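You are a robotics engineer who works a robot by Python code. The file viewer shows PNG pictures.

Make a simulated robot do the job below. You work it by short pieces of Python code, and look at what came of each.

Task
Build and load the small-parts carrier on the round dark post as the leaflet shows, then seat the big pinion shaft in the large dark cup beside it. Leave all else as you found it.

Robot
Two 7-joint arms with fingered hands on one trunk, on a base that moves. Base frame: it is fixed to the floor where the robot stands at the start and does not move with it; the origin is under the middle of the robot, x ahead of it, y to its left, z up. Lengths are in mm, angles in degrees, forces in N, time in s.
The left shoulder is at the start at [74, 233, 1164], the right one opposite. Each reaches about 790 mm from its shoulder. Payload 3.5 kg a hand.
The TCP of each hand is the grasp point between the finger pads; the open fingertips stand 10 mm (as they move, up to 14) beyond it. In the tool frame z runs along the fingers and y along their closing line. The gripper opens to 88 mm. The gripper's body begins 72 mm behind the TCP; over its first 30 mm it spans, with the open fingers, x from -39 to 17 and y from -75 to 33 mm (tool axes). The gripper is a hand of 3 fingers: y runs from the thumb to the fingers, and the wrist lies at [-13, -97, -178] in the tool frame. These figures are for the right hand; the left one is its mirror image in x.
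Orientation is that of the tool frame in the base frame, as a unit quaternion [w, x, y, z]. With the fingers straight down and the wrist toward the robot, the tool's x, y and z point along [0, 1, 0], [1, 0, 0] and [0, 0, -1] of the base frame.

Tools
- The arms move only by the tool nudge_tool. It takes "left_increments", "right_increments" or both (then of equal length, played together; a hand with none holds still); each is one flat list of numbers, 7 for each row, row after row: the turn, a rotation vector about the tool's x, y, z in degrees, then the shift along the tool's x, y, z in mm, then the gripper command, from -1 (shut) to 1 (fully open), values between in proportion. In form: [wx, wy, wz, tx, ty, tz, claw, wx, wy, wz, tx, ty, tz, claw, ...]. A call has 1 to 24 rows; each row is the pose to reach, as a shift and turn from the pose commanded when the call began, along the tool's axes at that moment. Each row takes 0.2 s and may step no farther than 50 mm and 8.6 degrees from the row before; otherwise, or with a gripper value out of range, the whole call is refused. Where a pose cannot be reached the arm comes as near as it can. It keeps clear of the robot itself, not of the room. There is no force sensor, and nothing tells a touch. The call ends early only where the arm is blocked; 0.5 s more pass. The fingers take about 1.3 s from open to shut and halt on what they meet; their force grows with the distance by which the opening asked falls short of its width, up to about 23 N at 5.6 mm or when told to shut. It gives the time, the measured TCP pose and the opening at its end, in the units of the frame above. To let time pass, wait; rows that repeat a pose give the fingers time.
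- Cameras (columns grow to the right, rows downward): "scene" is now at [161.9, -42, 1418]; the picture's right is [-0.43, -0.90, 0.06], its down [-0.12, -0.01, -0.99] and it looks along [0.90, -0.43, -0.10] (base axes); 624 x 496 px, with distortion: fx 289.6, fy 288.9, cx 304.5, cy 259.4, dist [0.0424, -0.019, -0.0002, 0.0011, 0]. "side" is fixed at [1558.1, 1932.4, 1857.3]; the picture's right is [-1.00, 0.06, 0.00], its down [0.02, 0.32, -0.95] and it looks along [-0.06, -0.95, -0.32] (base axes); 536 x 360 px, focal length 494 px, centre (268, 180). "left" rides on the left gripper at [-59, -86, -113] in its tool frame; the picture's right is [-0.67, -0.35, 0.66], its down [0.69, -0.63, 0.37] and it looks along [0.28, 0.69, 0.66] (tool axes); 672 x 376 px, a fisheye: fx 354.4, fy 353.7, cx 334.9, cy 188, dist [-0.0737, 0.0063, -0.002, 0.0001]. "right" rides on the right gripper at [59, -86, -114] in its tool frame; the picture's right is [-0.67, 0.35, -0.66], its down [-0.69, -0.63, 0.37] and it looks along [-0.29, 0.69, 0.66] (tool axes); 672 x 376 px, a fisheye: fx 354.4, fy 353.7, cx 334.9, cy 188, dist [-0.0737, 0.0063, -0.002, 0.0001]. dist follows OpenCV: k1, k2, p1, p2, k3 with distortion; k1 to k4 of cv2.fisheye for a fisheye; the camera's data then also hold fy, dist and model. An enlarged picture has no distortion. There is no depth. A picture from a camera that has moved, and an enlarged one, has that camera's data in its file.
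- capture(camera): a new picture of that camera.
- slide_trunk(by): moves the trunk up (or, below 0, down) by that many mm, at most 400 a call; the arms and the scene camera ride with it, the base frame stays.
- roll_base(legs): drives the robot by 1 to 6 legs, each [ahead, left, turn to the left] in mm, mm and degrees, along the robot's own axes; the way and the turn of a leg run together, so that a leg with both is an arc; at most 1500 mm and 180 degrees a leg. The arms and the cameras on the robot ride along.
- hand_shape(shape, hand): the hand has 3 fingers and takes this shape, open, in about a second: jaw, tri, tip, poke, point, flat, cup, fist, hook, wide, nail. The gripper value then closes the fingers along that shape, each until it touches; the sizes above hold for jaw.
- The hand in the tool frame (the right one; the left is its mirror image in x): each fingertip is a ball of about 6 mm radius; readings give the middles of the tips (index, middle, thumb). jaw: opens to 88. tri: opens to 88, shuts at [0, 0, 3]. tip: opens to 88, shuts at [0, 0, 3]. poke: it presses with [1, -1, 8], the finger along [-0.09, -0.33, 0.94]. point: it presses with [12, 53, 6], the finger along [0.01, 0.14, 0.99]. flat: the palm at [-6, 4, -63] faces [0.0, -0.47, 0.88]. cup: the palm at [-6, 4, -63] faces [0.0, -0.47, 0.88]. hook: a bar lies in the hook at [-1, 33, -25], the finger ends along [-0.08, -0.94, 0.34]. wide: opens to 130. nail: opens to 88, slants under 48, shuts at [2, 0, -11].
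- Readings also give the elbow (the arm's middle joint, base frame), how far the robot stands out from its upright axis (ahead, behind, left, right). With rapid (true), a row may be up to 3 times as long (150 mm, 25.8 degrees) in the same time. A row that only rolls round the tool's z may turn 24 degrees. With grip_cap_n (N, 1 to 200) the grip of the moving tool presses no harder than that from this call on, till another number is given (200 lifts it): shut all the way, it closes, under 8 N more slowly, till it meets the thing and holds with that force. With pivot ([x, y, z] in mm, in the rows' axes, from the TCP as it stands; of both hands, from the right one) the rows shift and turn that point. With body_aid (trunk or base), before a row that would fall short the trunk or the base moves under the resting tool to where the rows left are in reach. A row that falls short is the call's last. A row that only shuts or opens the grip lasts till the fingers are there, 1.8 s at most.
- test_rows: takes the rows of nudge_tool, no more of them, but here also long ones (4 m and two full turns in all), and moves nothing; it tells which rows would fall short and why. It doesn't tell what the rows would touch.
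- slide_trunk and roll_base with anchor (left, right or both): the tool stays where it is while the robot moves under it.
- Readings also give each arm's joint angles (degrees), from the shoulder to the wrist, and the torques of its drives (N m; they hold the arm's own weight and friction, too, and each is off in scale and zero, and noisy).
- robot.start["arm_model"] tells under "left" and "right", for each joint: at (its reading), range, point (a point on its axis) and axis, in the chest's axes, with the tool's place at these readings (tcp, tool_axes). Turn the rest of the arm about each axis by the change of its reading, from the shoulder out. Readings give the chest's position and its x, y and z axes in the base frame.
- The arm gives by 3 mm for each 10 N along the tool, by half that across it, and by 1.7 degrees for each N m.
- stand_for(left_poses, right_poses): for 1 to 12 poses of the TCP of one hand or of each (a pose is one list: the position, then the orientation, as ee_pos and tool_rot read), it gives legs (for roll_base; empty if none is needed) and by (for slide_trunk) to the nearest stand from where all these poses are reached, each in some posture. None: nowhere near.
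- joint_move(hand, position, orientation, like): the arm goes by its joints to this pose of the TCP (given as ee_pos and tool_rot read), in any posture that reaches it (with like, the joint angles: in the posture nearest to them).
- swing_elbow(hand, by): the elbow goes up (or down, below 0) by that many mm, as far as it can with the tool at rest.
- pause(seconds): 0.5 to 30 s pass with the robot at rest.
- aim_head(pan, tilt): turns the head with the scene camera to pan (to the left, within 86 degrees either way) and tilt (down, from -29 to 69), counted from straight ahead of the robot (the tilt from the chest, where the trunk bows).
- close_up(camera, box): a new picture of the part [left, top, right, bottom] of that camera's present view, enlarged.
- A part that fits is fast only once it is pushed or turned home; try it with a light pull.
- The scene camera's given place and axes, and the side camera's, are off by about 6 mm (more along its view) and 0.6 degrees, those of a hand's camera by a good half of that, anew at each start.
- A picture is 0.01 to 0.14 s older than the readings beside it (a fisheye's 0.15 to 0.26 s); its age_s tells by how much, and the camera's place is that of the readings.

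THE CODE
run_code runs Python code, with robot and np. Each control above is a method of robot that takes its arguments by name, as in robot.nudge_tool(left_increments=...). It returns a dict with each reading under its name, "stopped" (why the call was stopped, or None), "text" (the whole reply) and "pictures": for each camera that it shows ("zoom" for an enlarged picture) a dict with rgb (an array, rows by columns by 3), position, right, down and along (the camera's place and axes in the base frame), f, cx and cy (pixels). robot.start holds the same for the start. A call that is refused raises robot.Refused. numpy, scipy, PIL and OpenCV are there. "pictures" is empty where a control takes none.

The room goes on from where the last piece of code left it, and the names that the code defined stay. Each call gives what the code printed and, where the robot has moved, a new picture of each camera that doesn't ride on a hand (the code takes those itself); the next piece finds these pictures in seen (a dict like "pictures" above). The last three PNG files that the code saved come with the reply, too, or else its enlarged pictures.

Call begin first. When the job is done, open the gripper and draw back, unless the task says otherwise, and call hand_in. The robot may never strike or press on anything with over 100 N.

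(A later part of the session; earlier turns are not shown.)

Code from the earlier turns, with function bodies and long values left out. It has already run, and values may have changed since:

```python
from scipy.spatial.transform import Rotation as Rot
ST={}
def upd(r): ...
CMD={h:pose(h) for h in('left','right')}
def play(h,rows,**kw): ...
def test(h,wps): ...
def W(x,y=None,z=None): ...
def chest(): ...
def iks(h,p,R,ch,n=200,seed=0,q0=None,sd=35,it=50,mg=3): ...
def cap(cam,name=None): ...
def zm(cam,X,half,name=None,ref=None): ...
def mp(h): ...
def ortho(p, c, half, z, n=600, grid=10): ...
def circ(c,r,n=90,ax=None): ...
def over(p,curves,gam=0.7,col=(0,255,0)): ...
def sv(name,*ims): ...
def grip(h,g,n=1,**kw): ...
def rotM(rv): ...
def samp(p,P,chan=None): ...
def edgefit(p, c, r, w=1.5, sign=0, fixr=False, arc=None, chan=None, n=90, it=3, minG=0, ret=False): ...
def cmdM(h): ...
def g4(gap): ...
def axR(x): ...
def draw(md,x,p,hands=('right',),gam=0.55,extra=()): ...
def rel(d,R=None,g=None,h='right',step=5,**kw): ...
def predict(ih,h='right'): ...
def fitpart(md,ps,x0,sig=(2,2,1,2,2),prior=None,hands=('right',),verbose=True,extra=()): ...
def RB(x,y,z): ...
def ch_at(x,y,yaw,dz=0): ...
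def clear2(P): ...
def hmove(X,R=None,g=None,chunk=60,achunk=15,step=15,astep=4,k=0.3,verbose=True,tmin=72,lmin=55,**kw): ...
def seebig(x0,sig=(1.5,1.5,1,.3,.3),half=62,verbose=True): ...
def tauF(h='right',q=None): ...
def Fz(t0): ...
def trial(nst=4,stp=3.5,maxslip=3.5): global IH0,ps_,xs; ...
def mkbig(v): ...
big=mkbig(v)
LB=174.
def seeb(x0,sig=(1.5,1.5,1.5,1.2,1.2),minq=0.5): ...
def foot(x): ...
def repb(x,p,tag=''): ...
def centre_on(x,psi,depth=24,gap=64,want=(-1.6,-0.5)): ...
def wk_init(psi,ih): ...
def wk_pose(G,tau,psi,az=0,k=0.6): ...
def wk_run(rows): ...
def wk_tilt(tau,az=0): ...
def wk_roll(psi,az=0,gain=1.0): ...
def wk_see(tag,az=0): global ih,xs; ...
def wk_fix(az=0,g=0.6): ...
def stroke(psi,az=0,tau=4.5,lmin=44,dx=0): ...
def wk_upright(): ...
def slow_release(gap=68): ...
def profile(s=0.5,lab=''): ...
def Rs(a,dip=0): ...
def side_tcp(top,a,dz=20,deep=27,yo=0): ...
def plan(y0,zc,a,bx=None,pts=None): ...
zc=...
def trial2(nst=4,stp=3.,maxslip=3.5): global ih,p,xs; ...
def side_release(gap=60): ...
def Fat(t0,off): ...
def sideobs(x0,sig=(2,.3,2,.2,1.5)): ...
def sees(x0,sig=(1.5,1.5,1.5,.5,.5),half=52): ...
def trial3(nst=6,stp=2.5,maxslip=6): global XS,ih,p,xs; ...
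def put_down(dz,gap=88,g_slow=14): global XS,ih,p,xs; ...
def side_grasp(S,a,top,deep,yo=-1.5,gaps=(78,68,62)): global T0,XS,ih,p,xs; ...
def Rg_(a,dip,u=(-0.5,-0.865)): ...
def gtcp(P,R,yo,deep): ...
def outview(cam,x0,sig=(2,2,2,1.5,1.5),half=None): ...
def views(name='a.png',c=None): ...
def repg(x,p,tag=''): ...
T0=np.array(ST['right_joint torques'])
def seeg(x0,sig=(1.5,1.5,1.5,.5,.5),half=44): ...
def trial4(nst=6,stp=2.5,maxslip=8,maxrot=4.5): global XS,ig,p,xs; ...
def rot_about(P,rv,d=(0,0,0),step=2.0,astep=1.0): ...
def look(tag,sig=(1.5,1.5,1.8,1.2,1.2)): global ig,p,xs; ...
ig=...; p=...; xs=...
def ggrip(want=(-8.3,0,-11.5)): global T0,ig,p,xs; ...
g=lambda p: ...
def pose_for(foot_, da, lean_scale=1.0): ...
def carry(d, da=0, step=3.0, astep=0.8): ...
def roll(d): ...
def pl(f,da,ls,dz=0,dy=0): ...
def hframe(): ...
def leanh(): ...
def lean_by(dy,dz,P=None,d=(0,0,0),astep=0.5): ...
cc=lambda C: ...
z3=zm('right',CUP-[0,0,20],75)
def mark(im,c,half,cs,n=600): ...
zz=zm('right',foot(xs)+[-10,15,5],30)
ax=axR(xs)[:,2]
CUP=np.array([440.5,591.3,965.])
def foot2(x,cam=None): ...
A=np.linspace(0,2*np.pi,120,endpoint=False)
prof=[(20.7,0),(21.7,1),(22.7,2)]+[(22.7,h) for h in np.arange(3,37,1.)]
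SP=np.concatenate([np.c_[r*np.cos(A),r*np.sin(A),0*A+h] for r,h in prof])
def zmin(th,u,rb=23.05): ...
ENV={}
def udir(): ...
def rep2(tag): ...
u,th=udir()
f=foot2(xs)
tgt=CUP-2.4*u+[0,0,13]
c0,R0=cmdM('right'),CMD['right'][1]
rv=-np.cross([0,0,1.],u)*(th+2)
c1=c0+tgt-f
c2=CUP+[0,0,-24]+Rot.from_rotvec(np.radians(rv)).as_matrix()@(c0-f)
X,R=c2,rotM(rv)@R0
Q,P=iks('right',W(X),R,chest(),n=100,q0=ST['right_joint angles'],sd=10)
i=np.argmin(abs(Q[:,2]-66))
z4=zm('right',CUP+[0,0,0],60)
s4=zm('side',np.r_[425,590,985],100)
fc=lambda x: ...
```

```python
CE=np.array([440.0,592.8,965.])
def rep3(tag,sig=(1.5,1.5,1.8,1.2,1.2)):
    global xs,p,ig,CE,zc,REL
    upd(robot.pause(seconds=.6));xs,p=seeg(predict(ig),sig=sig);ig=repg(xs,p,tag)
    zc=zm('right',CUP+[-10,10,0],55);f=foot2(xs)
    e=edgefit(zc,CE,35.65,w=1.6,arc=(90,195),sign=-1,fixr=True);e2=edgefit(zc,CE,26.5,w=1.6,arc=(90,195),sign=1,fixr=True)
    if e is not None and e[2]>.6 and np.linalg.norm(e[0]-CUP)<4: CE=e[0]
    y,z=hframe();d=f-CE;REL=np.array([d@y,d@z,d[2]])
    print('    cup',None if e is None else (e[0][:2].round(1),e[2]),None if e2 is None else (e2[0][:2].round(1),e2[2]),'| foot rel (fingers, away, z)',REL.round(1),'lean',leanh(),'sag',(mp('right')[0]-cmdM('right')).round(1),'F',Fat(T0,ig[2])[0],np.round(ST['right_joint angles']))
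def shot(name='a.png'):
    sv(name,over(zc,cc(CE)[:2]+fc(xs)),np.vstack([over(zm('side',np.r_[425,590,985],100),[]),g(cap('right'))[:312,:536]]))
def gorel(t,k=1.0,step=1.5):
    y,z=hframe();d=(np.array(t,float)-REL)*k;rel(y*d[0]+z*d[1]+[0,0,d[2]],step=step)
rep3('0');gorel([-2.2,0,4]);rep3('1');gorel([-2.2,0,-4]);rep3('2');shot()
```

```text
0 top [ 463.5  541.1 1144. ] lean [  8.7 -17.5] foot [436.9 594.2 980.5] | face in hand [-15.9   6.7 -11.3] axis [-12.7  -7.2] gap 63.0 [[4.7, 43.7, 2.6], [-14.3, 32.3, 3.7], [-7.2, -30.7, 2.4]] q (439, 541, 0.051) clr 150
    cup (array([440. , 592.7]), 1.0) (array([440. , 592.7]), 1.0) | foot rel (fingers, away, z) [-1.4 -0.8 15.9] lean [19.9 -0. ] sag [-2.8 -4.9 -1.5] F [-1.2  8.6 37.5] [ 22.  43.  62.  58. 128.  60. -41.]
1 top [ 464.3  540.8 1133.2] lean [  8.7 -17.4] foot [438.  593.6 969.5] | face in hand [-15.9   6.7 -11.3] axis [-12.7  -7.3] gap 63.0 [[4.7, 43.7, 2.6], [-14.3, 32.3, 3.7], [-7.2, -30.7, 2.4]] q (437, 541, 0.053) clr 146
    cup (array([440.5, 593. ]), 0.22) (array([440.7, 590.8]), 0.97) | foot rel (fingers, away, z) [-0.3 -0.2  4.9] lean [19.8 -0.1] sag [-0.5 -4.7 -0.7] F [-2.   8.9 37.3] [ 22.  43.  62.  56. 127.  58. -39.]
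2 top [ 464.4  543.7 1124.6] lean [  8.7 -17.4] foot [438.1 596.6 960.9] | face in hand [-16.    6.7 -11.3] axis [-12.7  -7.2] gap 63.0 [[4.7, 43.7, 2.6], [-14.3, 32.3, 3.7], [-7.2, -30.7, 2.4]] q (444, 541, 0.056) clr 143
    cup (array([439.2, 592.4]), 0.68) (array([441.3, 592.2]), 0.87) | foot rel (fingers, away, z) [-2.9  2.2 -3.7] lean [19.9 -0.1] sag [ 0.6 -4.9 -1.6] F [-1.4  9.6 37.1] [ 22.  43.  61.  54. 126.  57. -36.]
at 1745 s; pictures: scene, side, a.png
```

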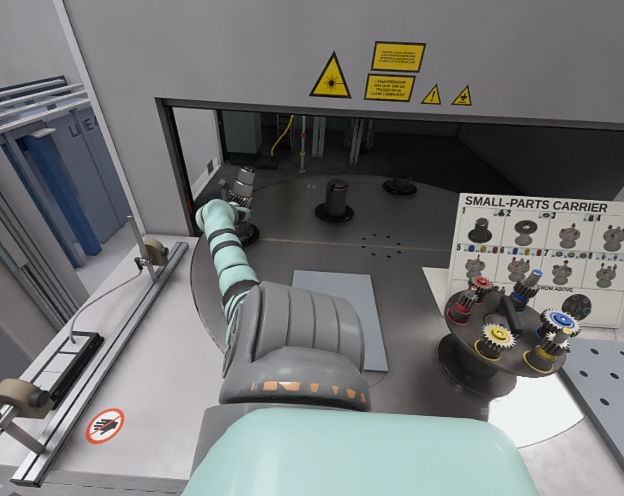

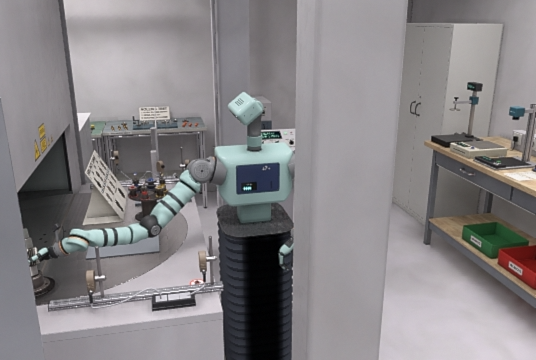

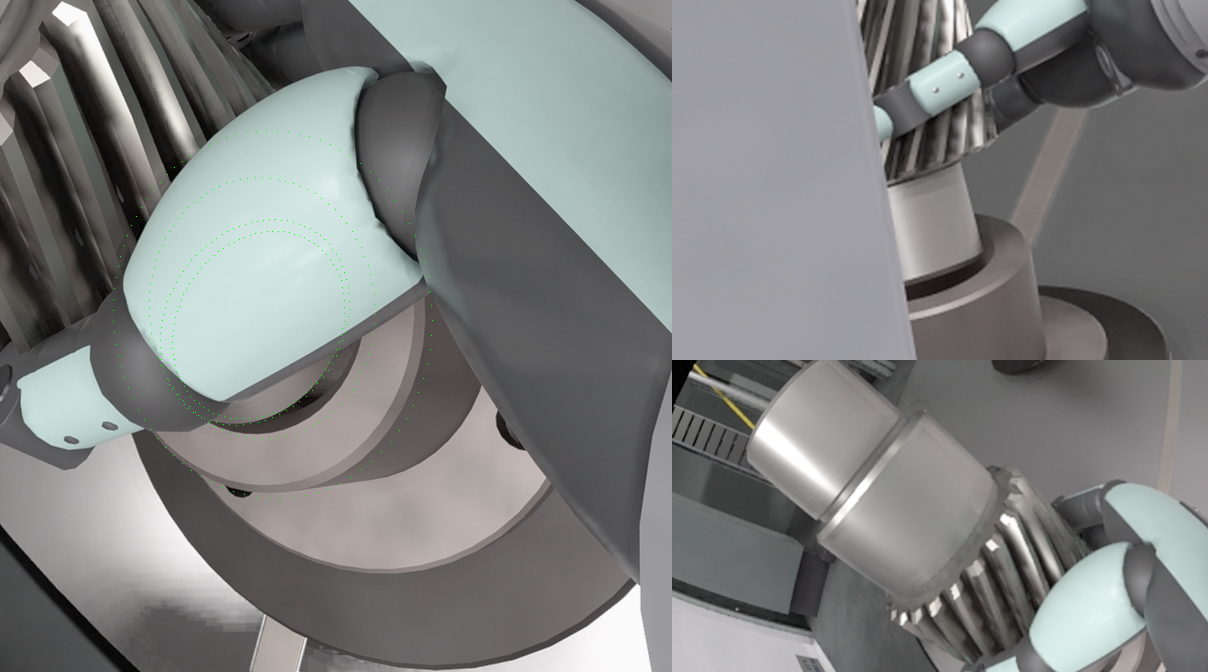

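```python
def cupfit(q,C=CUP,arc=(90,190),rs=((26.5,1),(35.65,-1))):
    A=np.radians(np.linspace(arc[0],arc[1],50));U=np.c_[np.cos(A),np.sin(A),0*A]
    def sc(c):
        s=0
        for r,sg in rs:
            a_=np.nan_to_num(samp(q,c+U*(r+.25),None)).mean(-1);b_=np.nan_to_num(samp(q,c+U*(r-.25),None)).mean(-1)
            s+=np.clip(sg*(a_-b_),0,12).mean()
        return s
    best=max(((sc(C+[dx,dy,0]),dx,dy) for dx in np.arange(-4,4.1,.25) for dy in np.arange(-4,4.1,.25)))
    b2=max(((sc(C+[dx,dy,0]),dx,dy) for dx in best[1]+np.arange(-.3,.31,.1) for dy in best[2]+np.arange(-.3,.31,.1)))
    return C+[b2[1],b2[2],0],round(b2[0],1)
print(cupfit(z4),cupfit(zc))
def rep3(tag,sig=(1.5,1.5,1.8,1.2,1.2)):
    global xs,p,ig,CE,zc,REL
    upd(robot.pause(seconds=.6));xs,p=seeg(predict(ig),sig=sig);ig=repg(xs,p,tag)
    zc=zm('right',CUP+[-10,10,0],55);f=foot2(xs)
    e=cupfit(zc,np.array([440.6,591.8,965.]))
    if e[1]>9: CE=e[0]
    else: CE=np.array([440.6,591.8,965.])
    y,z=hframe();d=f-CE;REL=np.array([d@y,d@z,d[2]])
    print('    cup',e[0][:2].round(1),e[1],'| foot rel (fingers, away, z)',REL.round(1),'lean',leanh(),'sag',(mp('right')[0]-cmdM('right')).round(1),'F',Fat(T0,ig[2])[0],np.round(ST['right_joint angles']))
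rep3('2b');shot()
```

```text
(array([440.25, 593.05, 965.  ]), np.float64(24.0)) (array([441.15, 592.4 , 965.  ]), np.float64(23.2))
2b top [ 464.2  543.8 1124.9] lean [  8.6 -17.5] foot [438.  596.9 961.2] | face in hand [-16.    6.7 -11.4] axis [-12.7  -7.2] gap 63.0 [[4.7, 43.7, 2.6], [-14.3, 32.3, 3.7], [-7.2, -30.7, 2.4]] q (447, 541, 0.053) clr 144
    cup [440.2 592.3] 23.3 | foot rel (fingers, away, z) [-3.7  1.3 -3.3] lean [19.9 -0.1] sag [ 0.5 -4.9 -1.2] F [-5.7  8.6 37.8] [ 22.  43.  61.  55. 126.  57. -37.]
at 1746 s; pictures: scene, side, a.png
```

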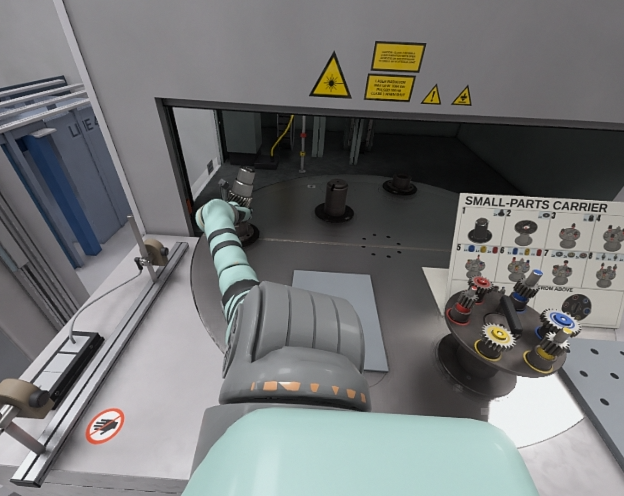

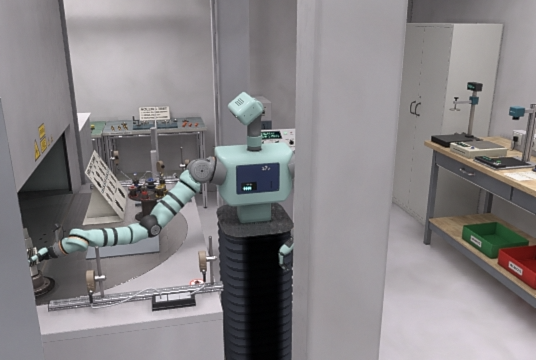

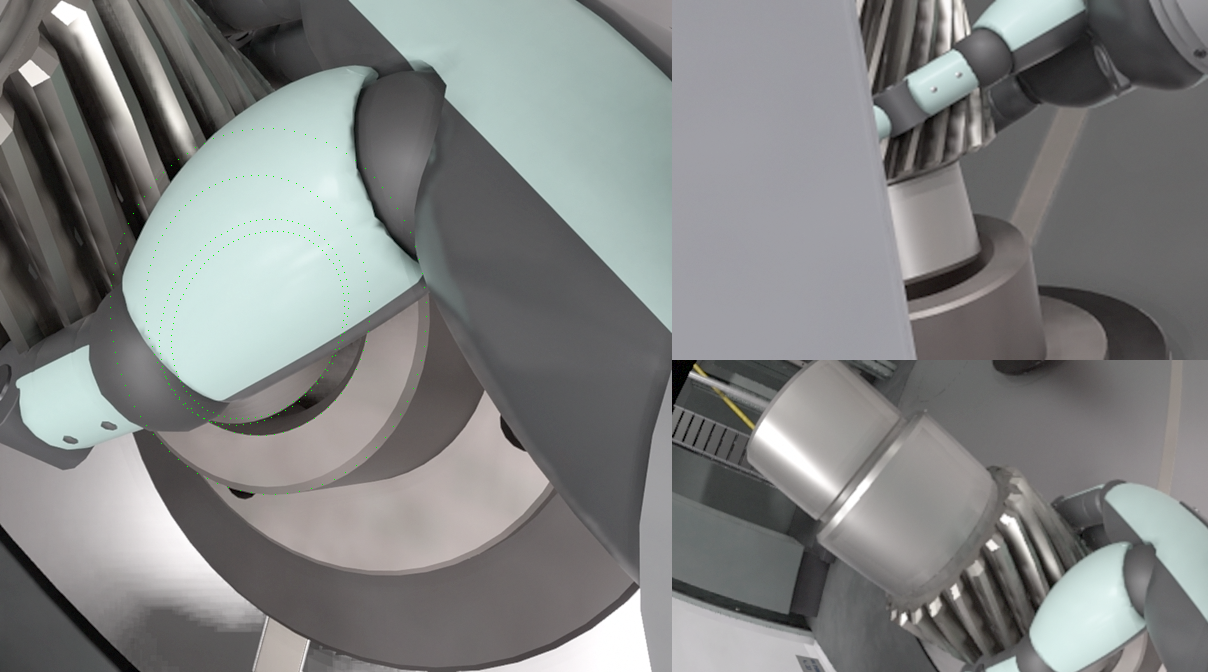

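```python
def stepto(t,ln,k=(1,1,1),kl=1.0,astep=0.5):
    y,z=hframe();d=(np.array(t,float)-REL)*np.array(k);dl=(np.array(ln,float)-leanh())*kl
    lean_by(dl[0],dl[1],P=foot2(xs),d=y*d[0]+z*d[1]+[0,0,d[2]],astep=astep)
stepto([-2,0,-7],[16,0]);rep3('3')
stepto([-1.4,0,-9.5],[12,0],k=(.7,.7,1));rep3('4');shot()
```

```text
3 top [ 458.3  552.7 1123.4] lean [  6.5 -13.9] foot [438.6 594.9 955.8] | face in hand [-16.2   6.8 -11.2] axis [-13.3  -7.7] gap 63.3 [[4.7, 43.7, 2.6], [-14.3, 32.3, 3.7], [-8.3, -31.4, 2.5]] q (453, 541, 0.053) clr 139
    cup [440.9 592.2] 22.2 | foot rel (fingers, away, z) [-2.1  0.4 -8.7] lean [15.5 -0.3] sag [-0.8 -3.   0.3] F [-6.   8.6 37.1] [ 22.  42.  60.  54. 122.  56. -35.]
4 top [ 452.8  562.  1124.8] lean [  4.7 -10.1] foot [438.4 592.6 954.1] | face in hand [-16.5   6.9 -11.1] axis [-13.8  -7.9] gap 63.1 [[4.7, 43.7, 2.6], [-14.3, 32.3, 3.7], [-8.3, -31.4, 2.5]] q (456, 541, 0.052) clr 137
    cup [439.8 591. ] 19.6 | foot rel (fingers, away, z) [ -0.8   0.7 -10.3] lean [11.2 -0.1] sag [ 0.  -5.1 -0.4] F [-5.8  8.  36.5] [ 22.  42.  58.  53. 119.  56. -34.]
at 1751 s; pictures: scene, side, a.png
```

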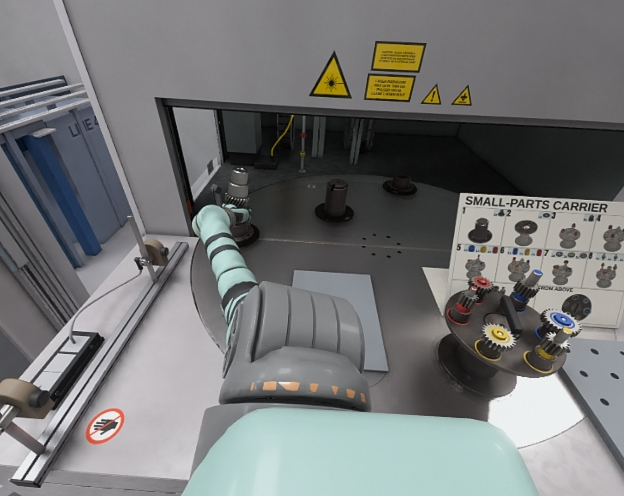

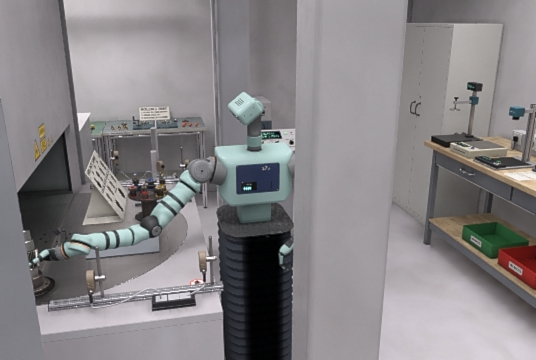

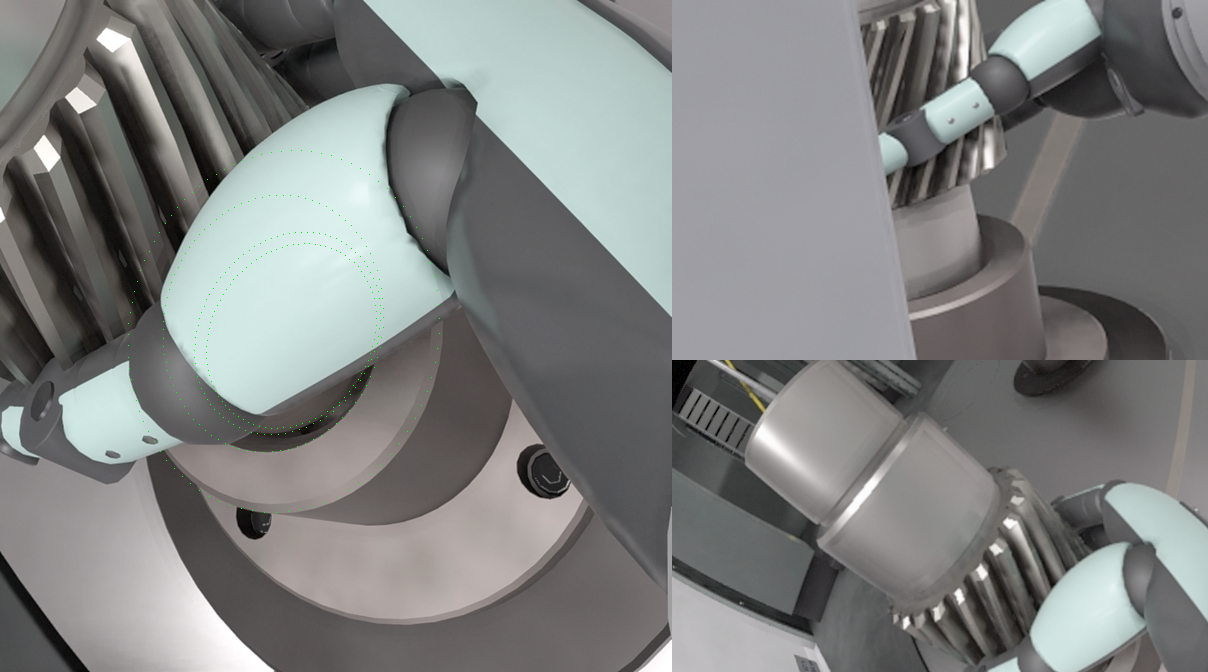

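```python
stepto([-0.8,0,-13],[7.8,0],k=(.5,.5,1));rep3('5')
stepto([-0.5,0,-16.5],[4.3,0],k=(.5,.5,1));rep3('6');shot()
```

```text
5 top [ 446.9  571.4 1122.2] lean [ 2.6 -7.2] foot [438.9 593.4 949.7] | face in hand [-16.6   6.9 -10.8] axis [-14.1  -8.7] gap 63.2 [[4.7, 43.7, 2.6], [-14.3, 32.3, 3.7], [-8.9, -30.7, 2.3]] q (455, 540, 0.053) clr 133
    cup [437.6 593.2] 12.4 | foot rel (fingers, away, z) [  1.5   2.5 -14.6] lean [ 7.7 -0.7] sag [ 0.1 -4.5 -1.1] F [-9.9  5.9 35.6] [ 21.  42.  57.  52. 116.  56. -32.]
6 top [ 438.6  584.3 1122.1] lean [ 0.3 -2.6] foot [437.7 592.3 948.3] | face in hand [-16.9   7.4 -10.6] axis [-15.3  -9.2] gap 63.2 [[5.1, 43.1, 3.3], [-13.5, 32.0, 3.4], [-9.3, -30.5, 1.8]] q (459, 540, 0.057) clr 133
    cup [436.3 592.8] 8.5 | foot rel (fingers, away, z) [ -0.6  -1.1 -16. ] lean [ 2.5 -0.8] sag [-0.5 -3.9  2. ] F [-12.7   7.1  36.2] [ 22.  42.  55.  51. 112.  57. -30.]
at 1755 s; pictures: scene, side, a.png
```

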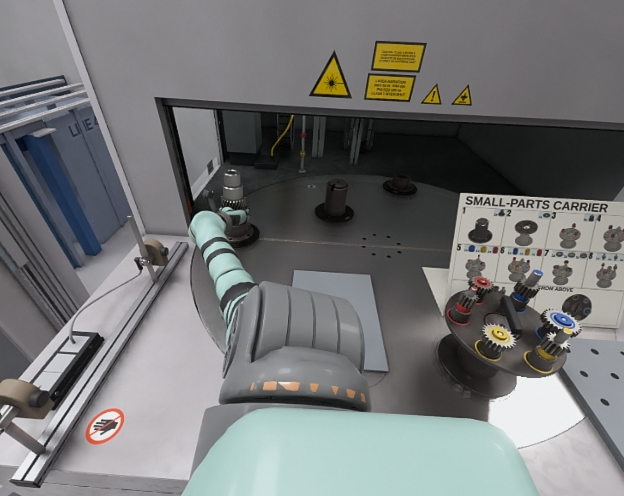

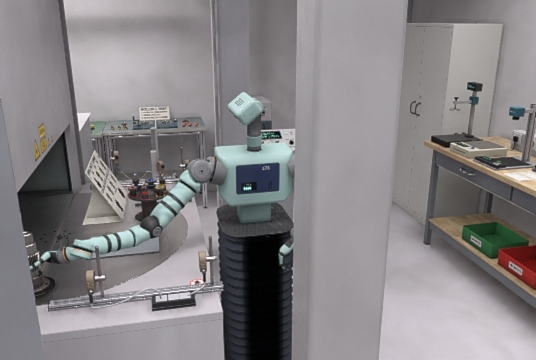

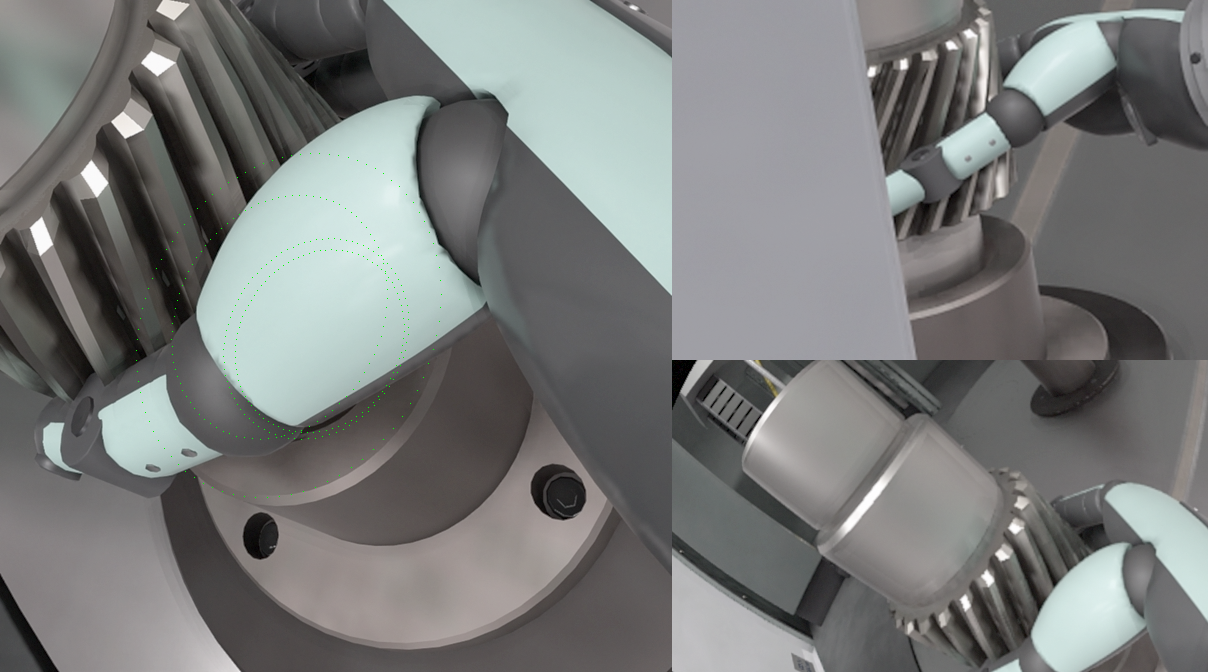

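```python
stepto([0,0,-21],[0.7,0],k=(0,0,1));rep3('7')
sv('a.png',g(zm('scene',np.r_[440,590,1010],120)),np.vstack([over(zm('side',np.r_[425,590,985],100),[]),g(cap('right'))[:312,:536]]))
t,Rm=mp('right');print([(t+Rm@np.array(q)).round(1) for q in ST['right_fingertips']])
```

```text
7 top [ 439.6  591.7 1118.1] lean [ 0.6 -0.1] foot [437.9 592.  944.1] | face in hand [-17.    7.3 -10.7] axis [-15.7  -8.9] gap 63.2 [[5.7, 43.0, 2.9], [-13.5, 32.0, 3.4], [-9.3, -30.5, 1.8]] q (465, 540, 0.068) clr 133
    cup [437.1 593.2] 8.8 | foot rel (fingers, away, z) [ -0.3  -1.1 -20.1] lean [0.3 0.5] sag [-0.9 -4.6  0. ] F [-13.6   6.5  36.5] [ 22.  43.  54.  48. 110.  57. -30.]
[array([468.8, 562.1, 992.5]), array([460.5, 575.8, 977.3]), array([438. , 630.2, 998.7])]
at 1757 s; pictures: scene, side, a.png
```

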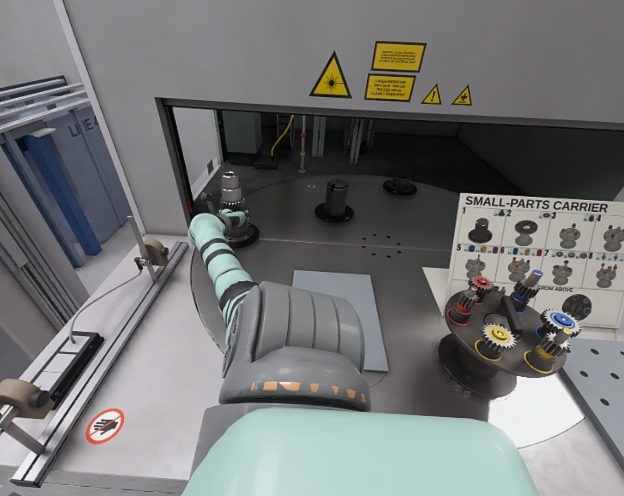

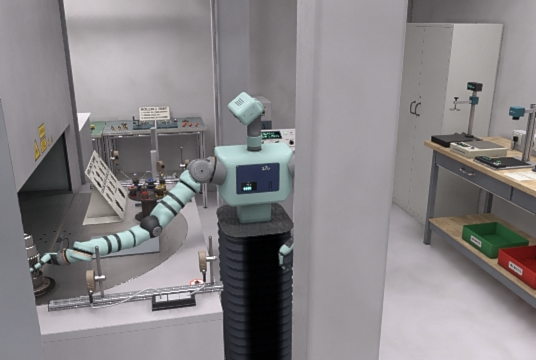

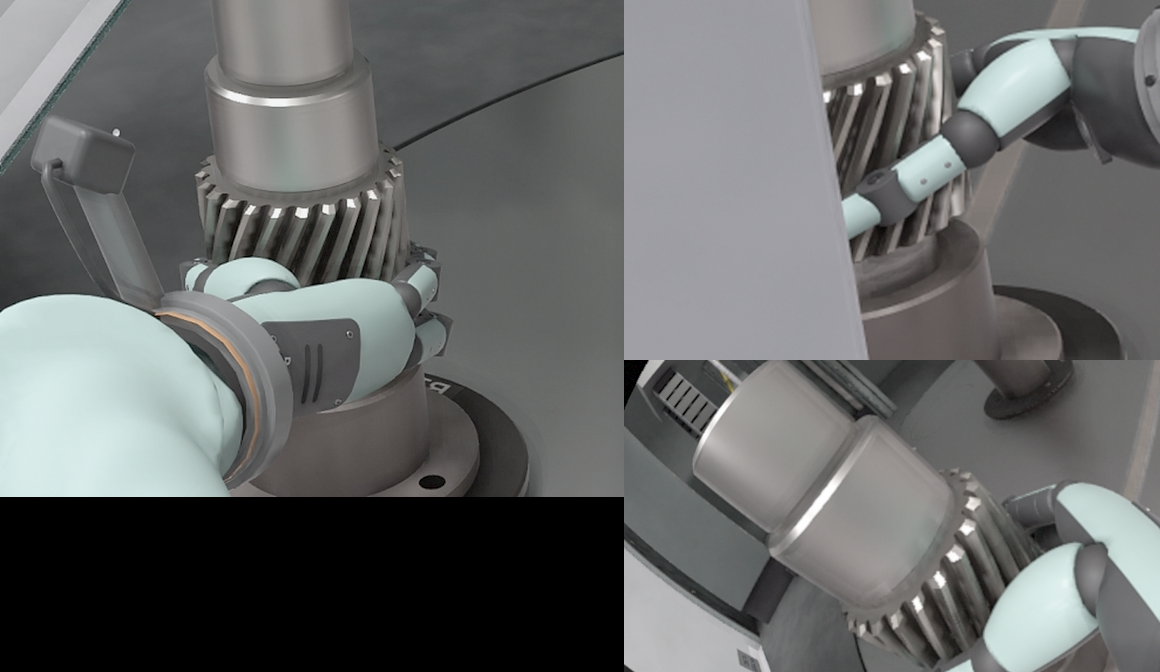

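```python
def rep4(tag,sig=(1.5,1.5,3,1.2,1.2),zs=(0,)):
    global xs,p,ig
    upd(robot.pause(seconds=.6));best=None
    x0=xs.copy();p=zm('right',x0[:3]-[0,0,55],48)
    for dz in zs:
        x=fitpart(big,[p],x0+[0,0,dz,0,0],sig=sig,verbose=False);q=fitpart.q[0]
        if best is None or q[0]>best[1][0]: best=(x,q)
    xs=best[0];seeb.q=best[1];ig=repg(xs,p,tag)
    print('    depth %.1f'%(965-foot2(xs)[2]),'sag',(mp('right')[0]-cmdM('right')).round(1),'F',Fat(T0,ig[2])[0])
rel([0,0,-4],step=1);rep4('down',zs=(-4,))
play('right',[(CMD['right'][0],CMD['right'][1],g4(x)) for x in (10,20,30,36,40)]);rep4('g40',zs=(0,-3))
for gp in (44,48,52):
    grip('right',g4(gp),n=2);rep4('g%d'%gp,zs=(0,-4,-8,-12))
    if 965-foot2(xs)[2]>33: break
sv('a.png',g(zm('scene',np.r_[440,590,1010],120)),np.vstack([over(zm('side',np.r_[425,590,985],100),[]),g(cap('right'))[:312,:536]]))
```

```text
down top [ 443.2  593.7 1113.7] lean [1.6 0.2] foot [438.3 592.9 939.8] | face in hand [-17.1   7.4 -10.9] axis [-16.   -8.1] gap 63.7 [[5.7, 43.0, 2.9], [-13.5, 32.0, 3.4], [-10.5, -31.3, 2.4]] q (456, 541, 0.055) clr 131
    depth 24.5 sag [ 1.1 -3.9 -1.2] F [-13.    6.9  38.7]
g40 top [ 443.1  593.8 1113.7] lean [1.6 0.3] foot [438.4 592.9 939.7] | face in hand [-17.2   7.5 -10.9] axis [-16.1  -8.1] gap 63.7 [[5.7, 43.0, 2.9], [-13.5, 32.0, 3.4], [-10.5, -31.3, 2.4]] q (460, 541, 0.053) clr 131
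    depth 24.6 sag [ 1.2 -3.8 -1.2] F [-11.2   7.7  37.7]
g44 top [ 443.1  593.8 1113.6] lean [1.6 0.3] foot [438.4 592.9 939.7] | face in hand [-17.2   7.5 -10.9] axis [-16.1  -8.1] gap 63.7 [[5.7, 43.0, 2.9], [-13.5, 32.0, 3.4], [-10.5, -31.3, 2.4]] q (458, 541, 0.051) clr 131
    depth 24.6 sag [ 1.2 -3.8 -1.2] F [-11.2   7.8  37.8]
g48 top [ 443.1  593.8 1113.6] lean [1.6 0.3] foot [438.4 592.9 939.7] | face in hand [-17.2   7.5 -10.9] axis [-16.1  -8.1] gap 63.7 [[5.7, 43.0, 2.9], [-13.5, 32.0, 3.4], [-10.5, -31.3, 2.4]] q (466, 541, 0.054) clr 131
    depth 24.6 sag [ 1.2 -3.8 -1.2] F [-11.8   7.7  37.8]
g52 top [ 443.1  593.9 1113.6] lean [1.6 0.3] foot [438.3 592.9 939.7] | face in hand [-17.2   7.5 -11. ] axis [-16.1  -8.1] gap 63.7 [[5.7, 43.0, 2.9], [-13.5, 32.0, 3.4], [-10.5, -31.3, 2.4]] q (462, 541, 0.054) clr 131
    depth 24.6 sag [ 1.2 -3.8 -1.2] F [-11.5   7.6  37.9]
at 1764 s; pictures: scene, side, a.png
```

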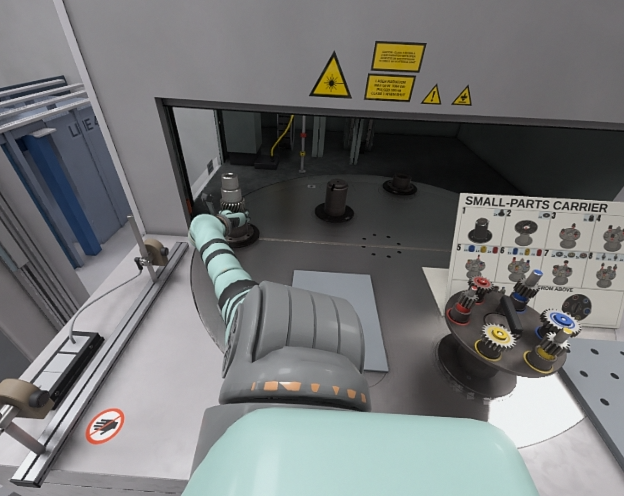

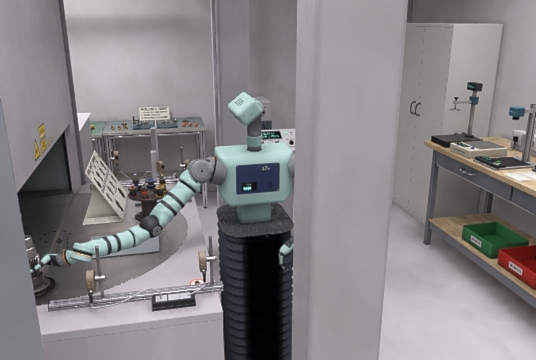

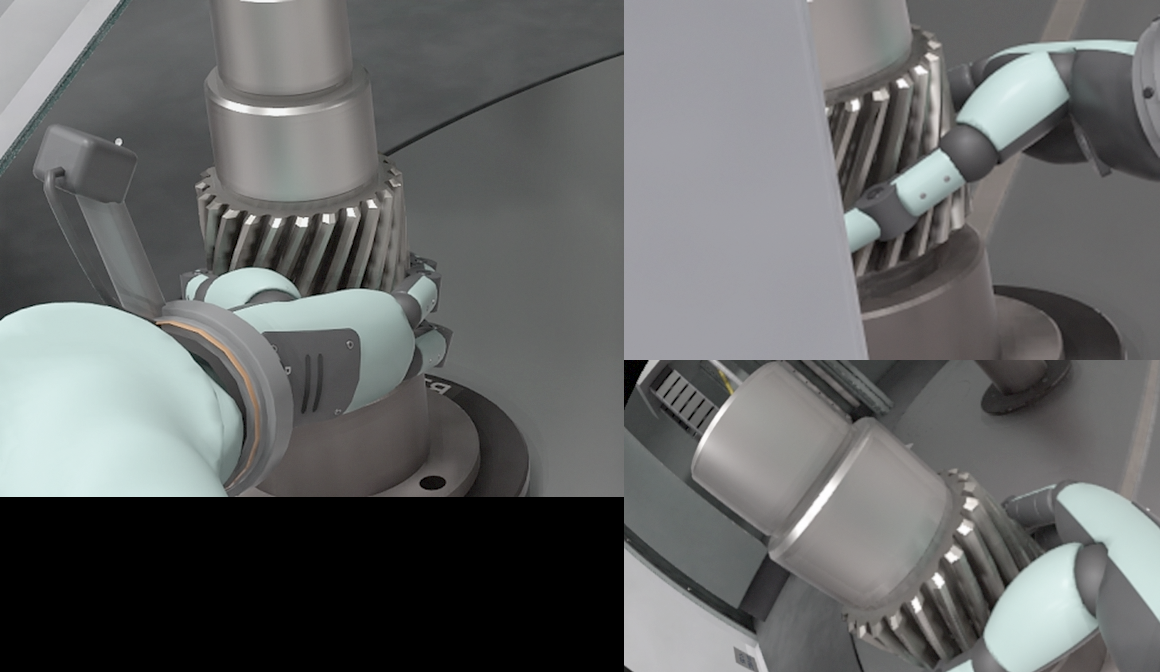

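```python
rot_about(foot2(xs)+[0,0,12],[0.2,-1.2,0],astep=.4);rep4('up')
for gp in (55.5,59,62.5,66,69.5):
    grip('right',g4(gp),n=2);rep4('g%d'%gp,zs=(0,-4,-8,-12))
    if 965-foot2(xs)[2]>33: break
sv('a.png',g(zm('scene',np.r_[440,590,1010],120)),np.vstack([over(zm('side',np.r_[425,590,985],100),[]),g(cap('right'))[:312,:536]]))
```

```text
up top [ 443.4  594.2 1113.9] lean [2.  0.2] foot [437.4 593.7 940. ] | face in hand [-16.5   7.2  -9.9] axis [-15.2  -6.6] gap 63.7 [[5.7, 43.0, 2.9], [-13.5, 32.0, 3.4], [-10.5, -31.3, 2.4]] q (308, 543, 0.089) clr 128
    depth 24.3 sag [-0.7 -4.3  0.1] F [-12.2   6.6  37.1]
g55 top [ 438.   594.3 1113.3] lean [0.1 0.5] foot [437.6 592.8 939.3] | face in hand [-17.3   7.5 -11. ] axis [-16.2  -8.1] gap 63.7 [[5.7, 43.0, 2.9], [-13.5, 32.0, 3.4], [-10.5, -31.3, 2.4]] q (465, 544, 0.054) clr 128
    depth 24.9 sag [-0.6 -4.4  0.2] F [-11.2   7.2  37.2]
g59 top [ 438.   594.9 1113.4] lean [0.1 0.7] foot [437.7 592.7 939.4] | face in hand [-17.3   7.4 -11. ] axis [-16.4  -8. ] gap 63.9 [[5.7, 43.0, 2.9], [-13.5, 32.0, 3.4], [-11.2, -32.4, 1.5]] q (450, 543, 0.053) clr 128
    depth 24.9 sag [-0.6 -4.4  0.2] F [-10.2   7.1  36.9]
g62 top [ 439.9  599.2 1111.1] lean [0.6 2.1] foot [438.2 592.8 937.2] | face in hand [-19.1   7.9  -9.1] axis [-17.9  -7. ] gap 66.5 [[5.7, 43.0, 2.9], [-14.1, 33.3, 3.9], [-9.9, -35.0, 1.2]] q (290, 544, 0.137) clr 131
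    depth 27.0 sag [-1.4 -2.4  0. ] F [-11.9   3.5  36.9]
g66 top [ 437.5  603.5 1106.9] lean [1.1 4.2] foot [434.2 590.6 933.4] | face in hand [-22.7   9.1 -11.6] axis [-20.2  -5. ] gap 68.9 [[6.8, 45.8, 3.3], [-15.1, 36.1, 3.4], [-6.6, -38.8, 2.1]] q (272, 543, 0.11) clr 131
    depth 30.9 sag [-2.1 -1.9 -0.3] F [-10.6   1.   25.1]
g69 top [ 437.6  603.5 1107.4] lean [1.2 4.2] foot [434.1 590.9 933.9] | face in hand [-24.3   9.9 -11.5] axis [-20.2  -4.8] gap 72.2 [[6.7, 47.3, 3.1], [-16.9, 38.8, 4.4], [-3.5, -42.1, 3.8]] q (276, 543, 0.091) clr 133
    depth 30.5 sag [-1.8 -2.3  1.4] F [-15.8  -1.7  23.4]
at 1773 s; pictures: scene, side, a.png
```

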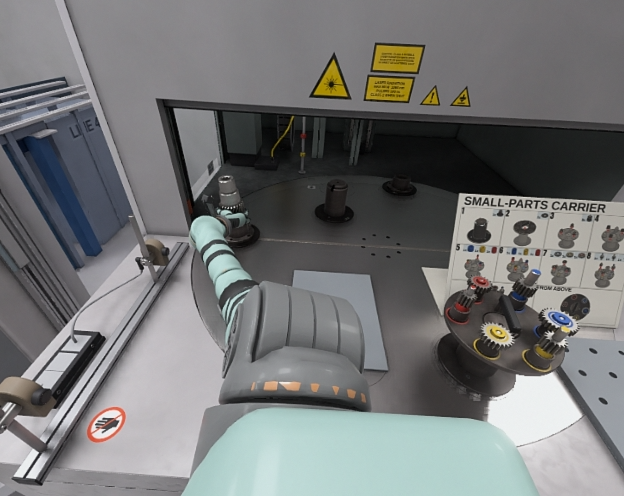

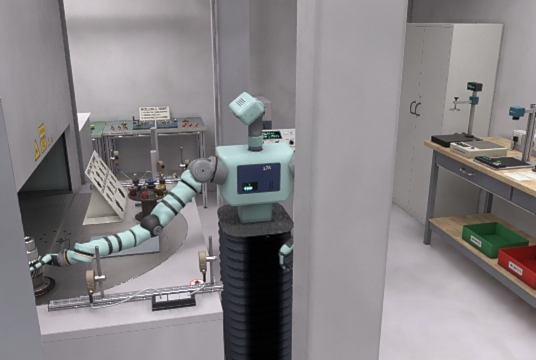

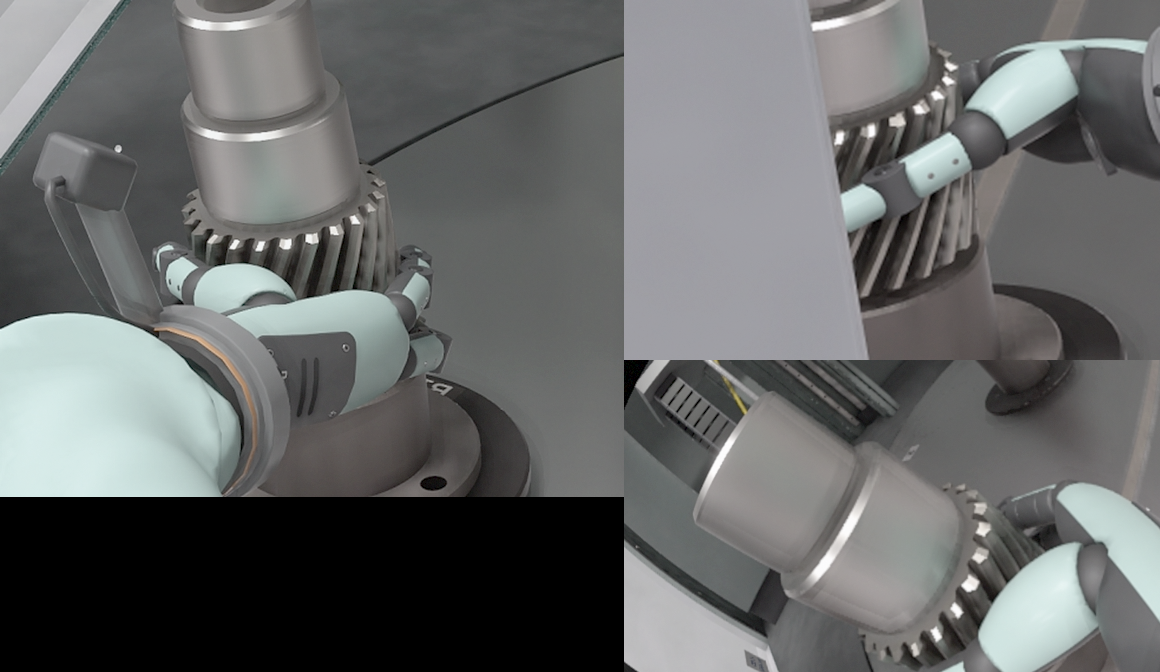

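```python
def rep5(tag):
    global xs,p,ig
    upd(robot.pause(seconds=.6));best=None
    x0=xs.copy();p=zm('right',x0[:3]-[0,0,55],48);f=foot(x0)
    for dz,ls in ((0,1),(0,1.4),(-3,.5),(-6,0),(-6,1),(-9,0)):
        x1=x0.copy();x1[3:]*=ls;x1[:3]=f+[0,0,dz]+axR(x1)[:,2]*LB
        x=fitpart(big,[p],x1,sig=(3,3,3,1.5,1.5),verbose=False);q=fitpart.q[0]
        if best is None or q[0]>best[1][0]: best=(x,q)
    xs=best[0];seeb.q=best[1];ig=repg(xs,p,tag)
    print('    depth %.1f'%(965-foot2(xs)[2]),'sag',(mp('right')[0]-cmdM('right')).round(1),'F',Fat(T0,ig[2])[0])
rep5('now')
for gp in (73,76.5,80):
    grip('right',g4(gp),n=2);rep5('g%d'%gp)
sv('a.png',g(zm('scene',np.r_[440,590,1010],120)),np.vstack([over(zm('side',np.r_[425,590,985],100),[]),g(cap('right'))[:312,:536]]))
sv('b.png',draw(big,xs,p))
```

```text
now top [ 431.6  603.3 1107.6] lean [-2.4  4.2] foot [438.8 590.4 934.2] | face in hand [-23.3  10.7  -9.5] axis [-21.8  -8. ] gap 68.3 [[8.4, 45.5, 3.2], [-16.7, 36.5, 3.8], [-5.6, -36.8, 2.5]] q (465, 540, 0.073) clr 133
    depth 30.1 sag [-1.1 -2.8  0.7] F [-16.3  -0.9  22.9]
g73 top [ 432.5  602.8 1106.7] lean [-2.2  4.4] foot [439.  589.6 933.3] | face in hand [-25.8  10.8  -9.5] axis [-21.4  -7.7] gap 76.6 [[7.0, 49.8, 1.4], [-17.8, 40.1, 4.2], [-4.1, -41.6, 1.6]] q (459, 539, 0.072) clr 133
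    depth 31.0 sag [-1.5 -3.   3. ] F [-14.1   0.5  21.7]
g76 top [ 432.8  602.9 1107.1] lean [-2.1  4.3] foot [439.2 589.9 933.7] | face in hand [-25.8  10.4  -9. ] axis [-20.9  -7.8] gap 74.4 [[8.2, 49.6, 1.8], [-18.5, 38.6, 4.3], [-3.6, -41.7, 2.4]] q (467, 540, 0.072) clr 134
    depth 30.7 sag [-0.9 -4.2  4.4] F [-19.5   1.3  13. ]
g80 top [ 432.3  603.1 1107.6] lean [-2.   4.3] foot [438.4 590.1 934.2] | face in hand [-25.1  11.5  -8.9] axis [-20.9  -7.9] gap 78.2 [[7.3, 49.7, 2.4], [-17.9, 41.6, 3.8], [-3.1, -44.3, 3.4]] q (463, 541, 0.071) clr 133
    depth 30.2 sag [-1.9 -2.8  2.7] F [-17.5  -2.4  13.2]
at 1777 s; pictures: scene, side, a.png, b.png
```

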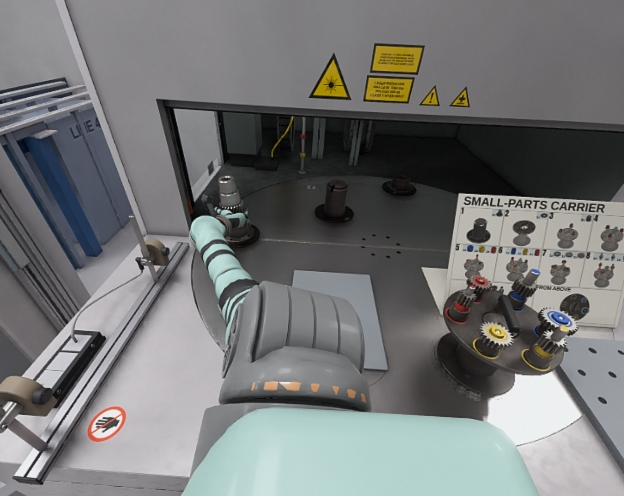

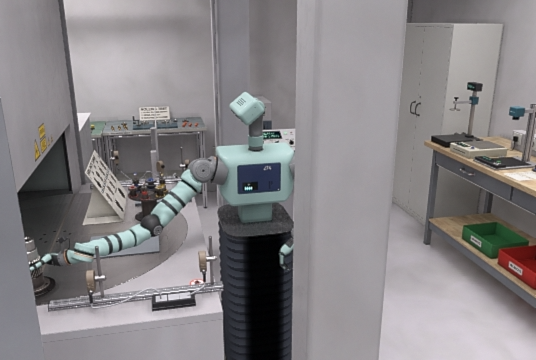

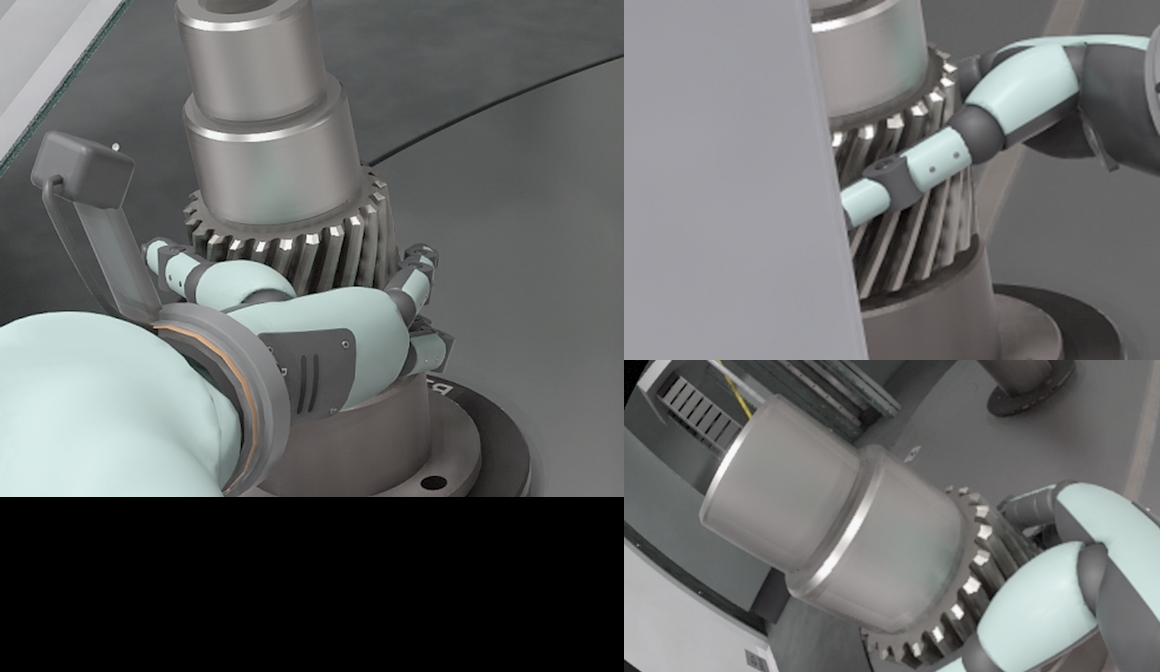

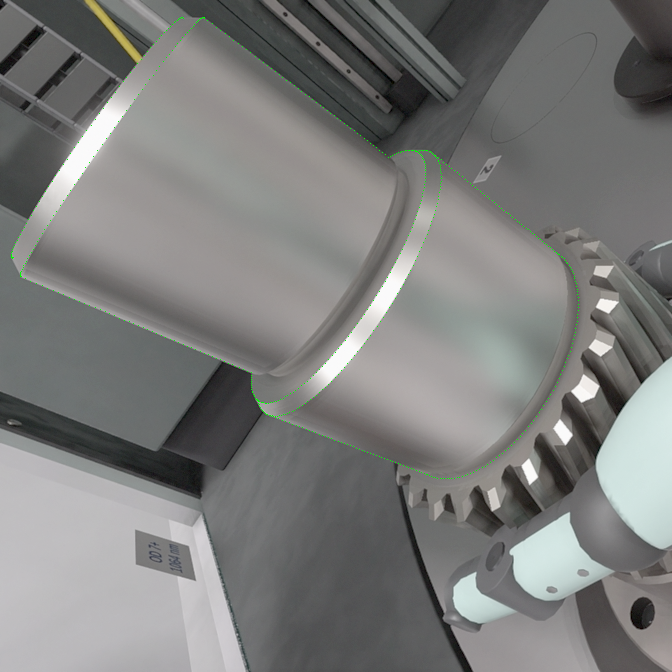

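```python
for gp in (84,88):
    grip('right',g4(gp),n=2);rep5('g%d'%gp)
t,Rm=mp('right');tips=[(t+Rm@np.array(q)) for q in ST['right_fingertips']]
print([(q.round(1),round(float(np.hypot(*(q-CUP)[:2])),1)) for q in tips])
sv('a.png',g(zm('scene',np.r_[440,590,1010],120)),np.vstack([over(zm('side',np.r_[425,590,985],100),[]),g(cap('right'))[:312,:536]]))
```

```text
g84 top [ 432.6  603.4 1105.6] lean [-2.   4.3] foot [438.6 590.4 932.2] | face in hand [-26.3  11.4  -7.9] axis [-20.9  -7.9] gap 80.7 [[6.8, 48.6, 2.0], [-18.4, 45.2, 4.0], [-3.5, -45.7, 2.0]] q (468, 540, 0.071) clr 134
    depth 32.2 sag [-3.2 -3.7  3.7] F [-13.8  -0.4  11.1]
g88 top [ 433.8  602.3 1106.3] lean [-1.9  4.2] foot [439.7 589.5 932.9] | face in hand [-26.9  12.2  -8.1] axis [-20.9  -7.9] gap 78.9 [[7.7, 50.0, 1.9], [-19.1, 46.7, 3.8], [-4.6, -47.2, 1.1]] q (466, 543, 0.07) clr 135
    depth 31.5 sag [-1.4 -2.4  4.8] F [-16.  -2.  10.]
[(array([469.8, 557.4, 993.4]), 44.8), (array([463.9, 566.6, 968.6]), 34.0), (array([ 430.9,  645.9, 1009.4]), 55.4)]
at 1790 s; pictures: scene, side, a.png
```

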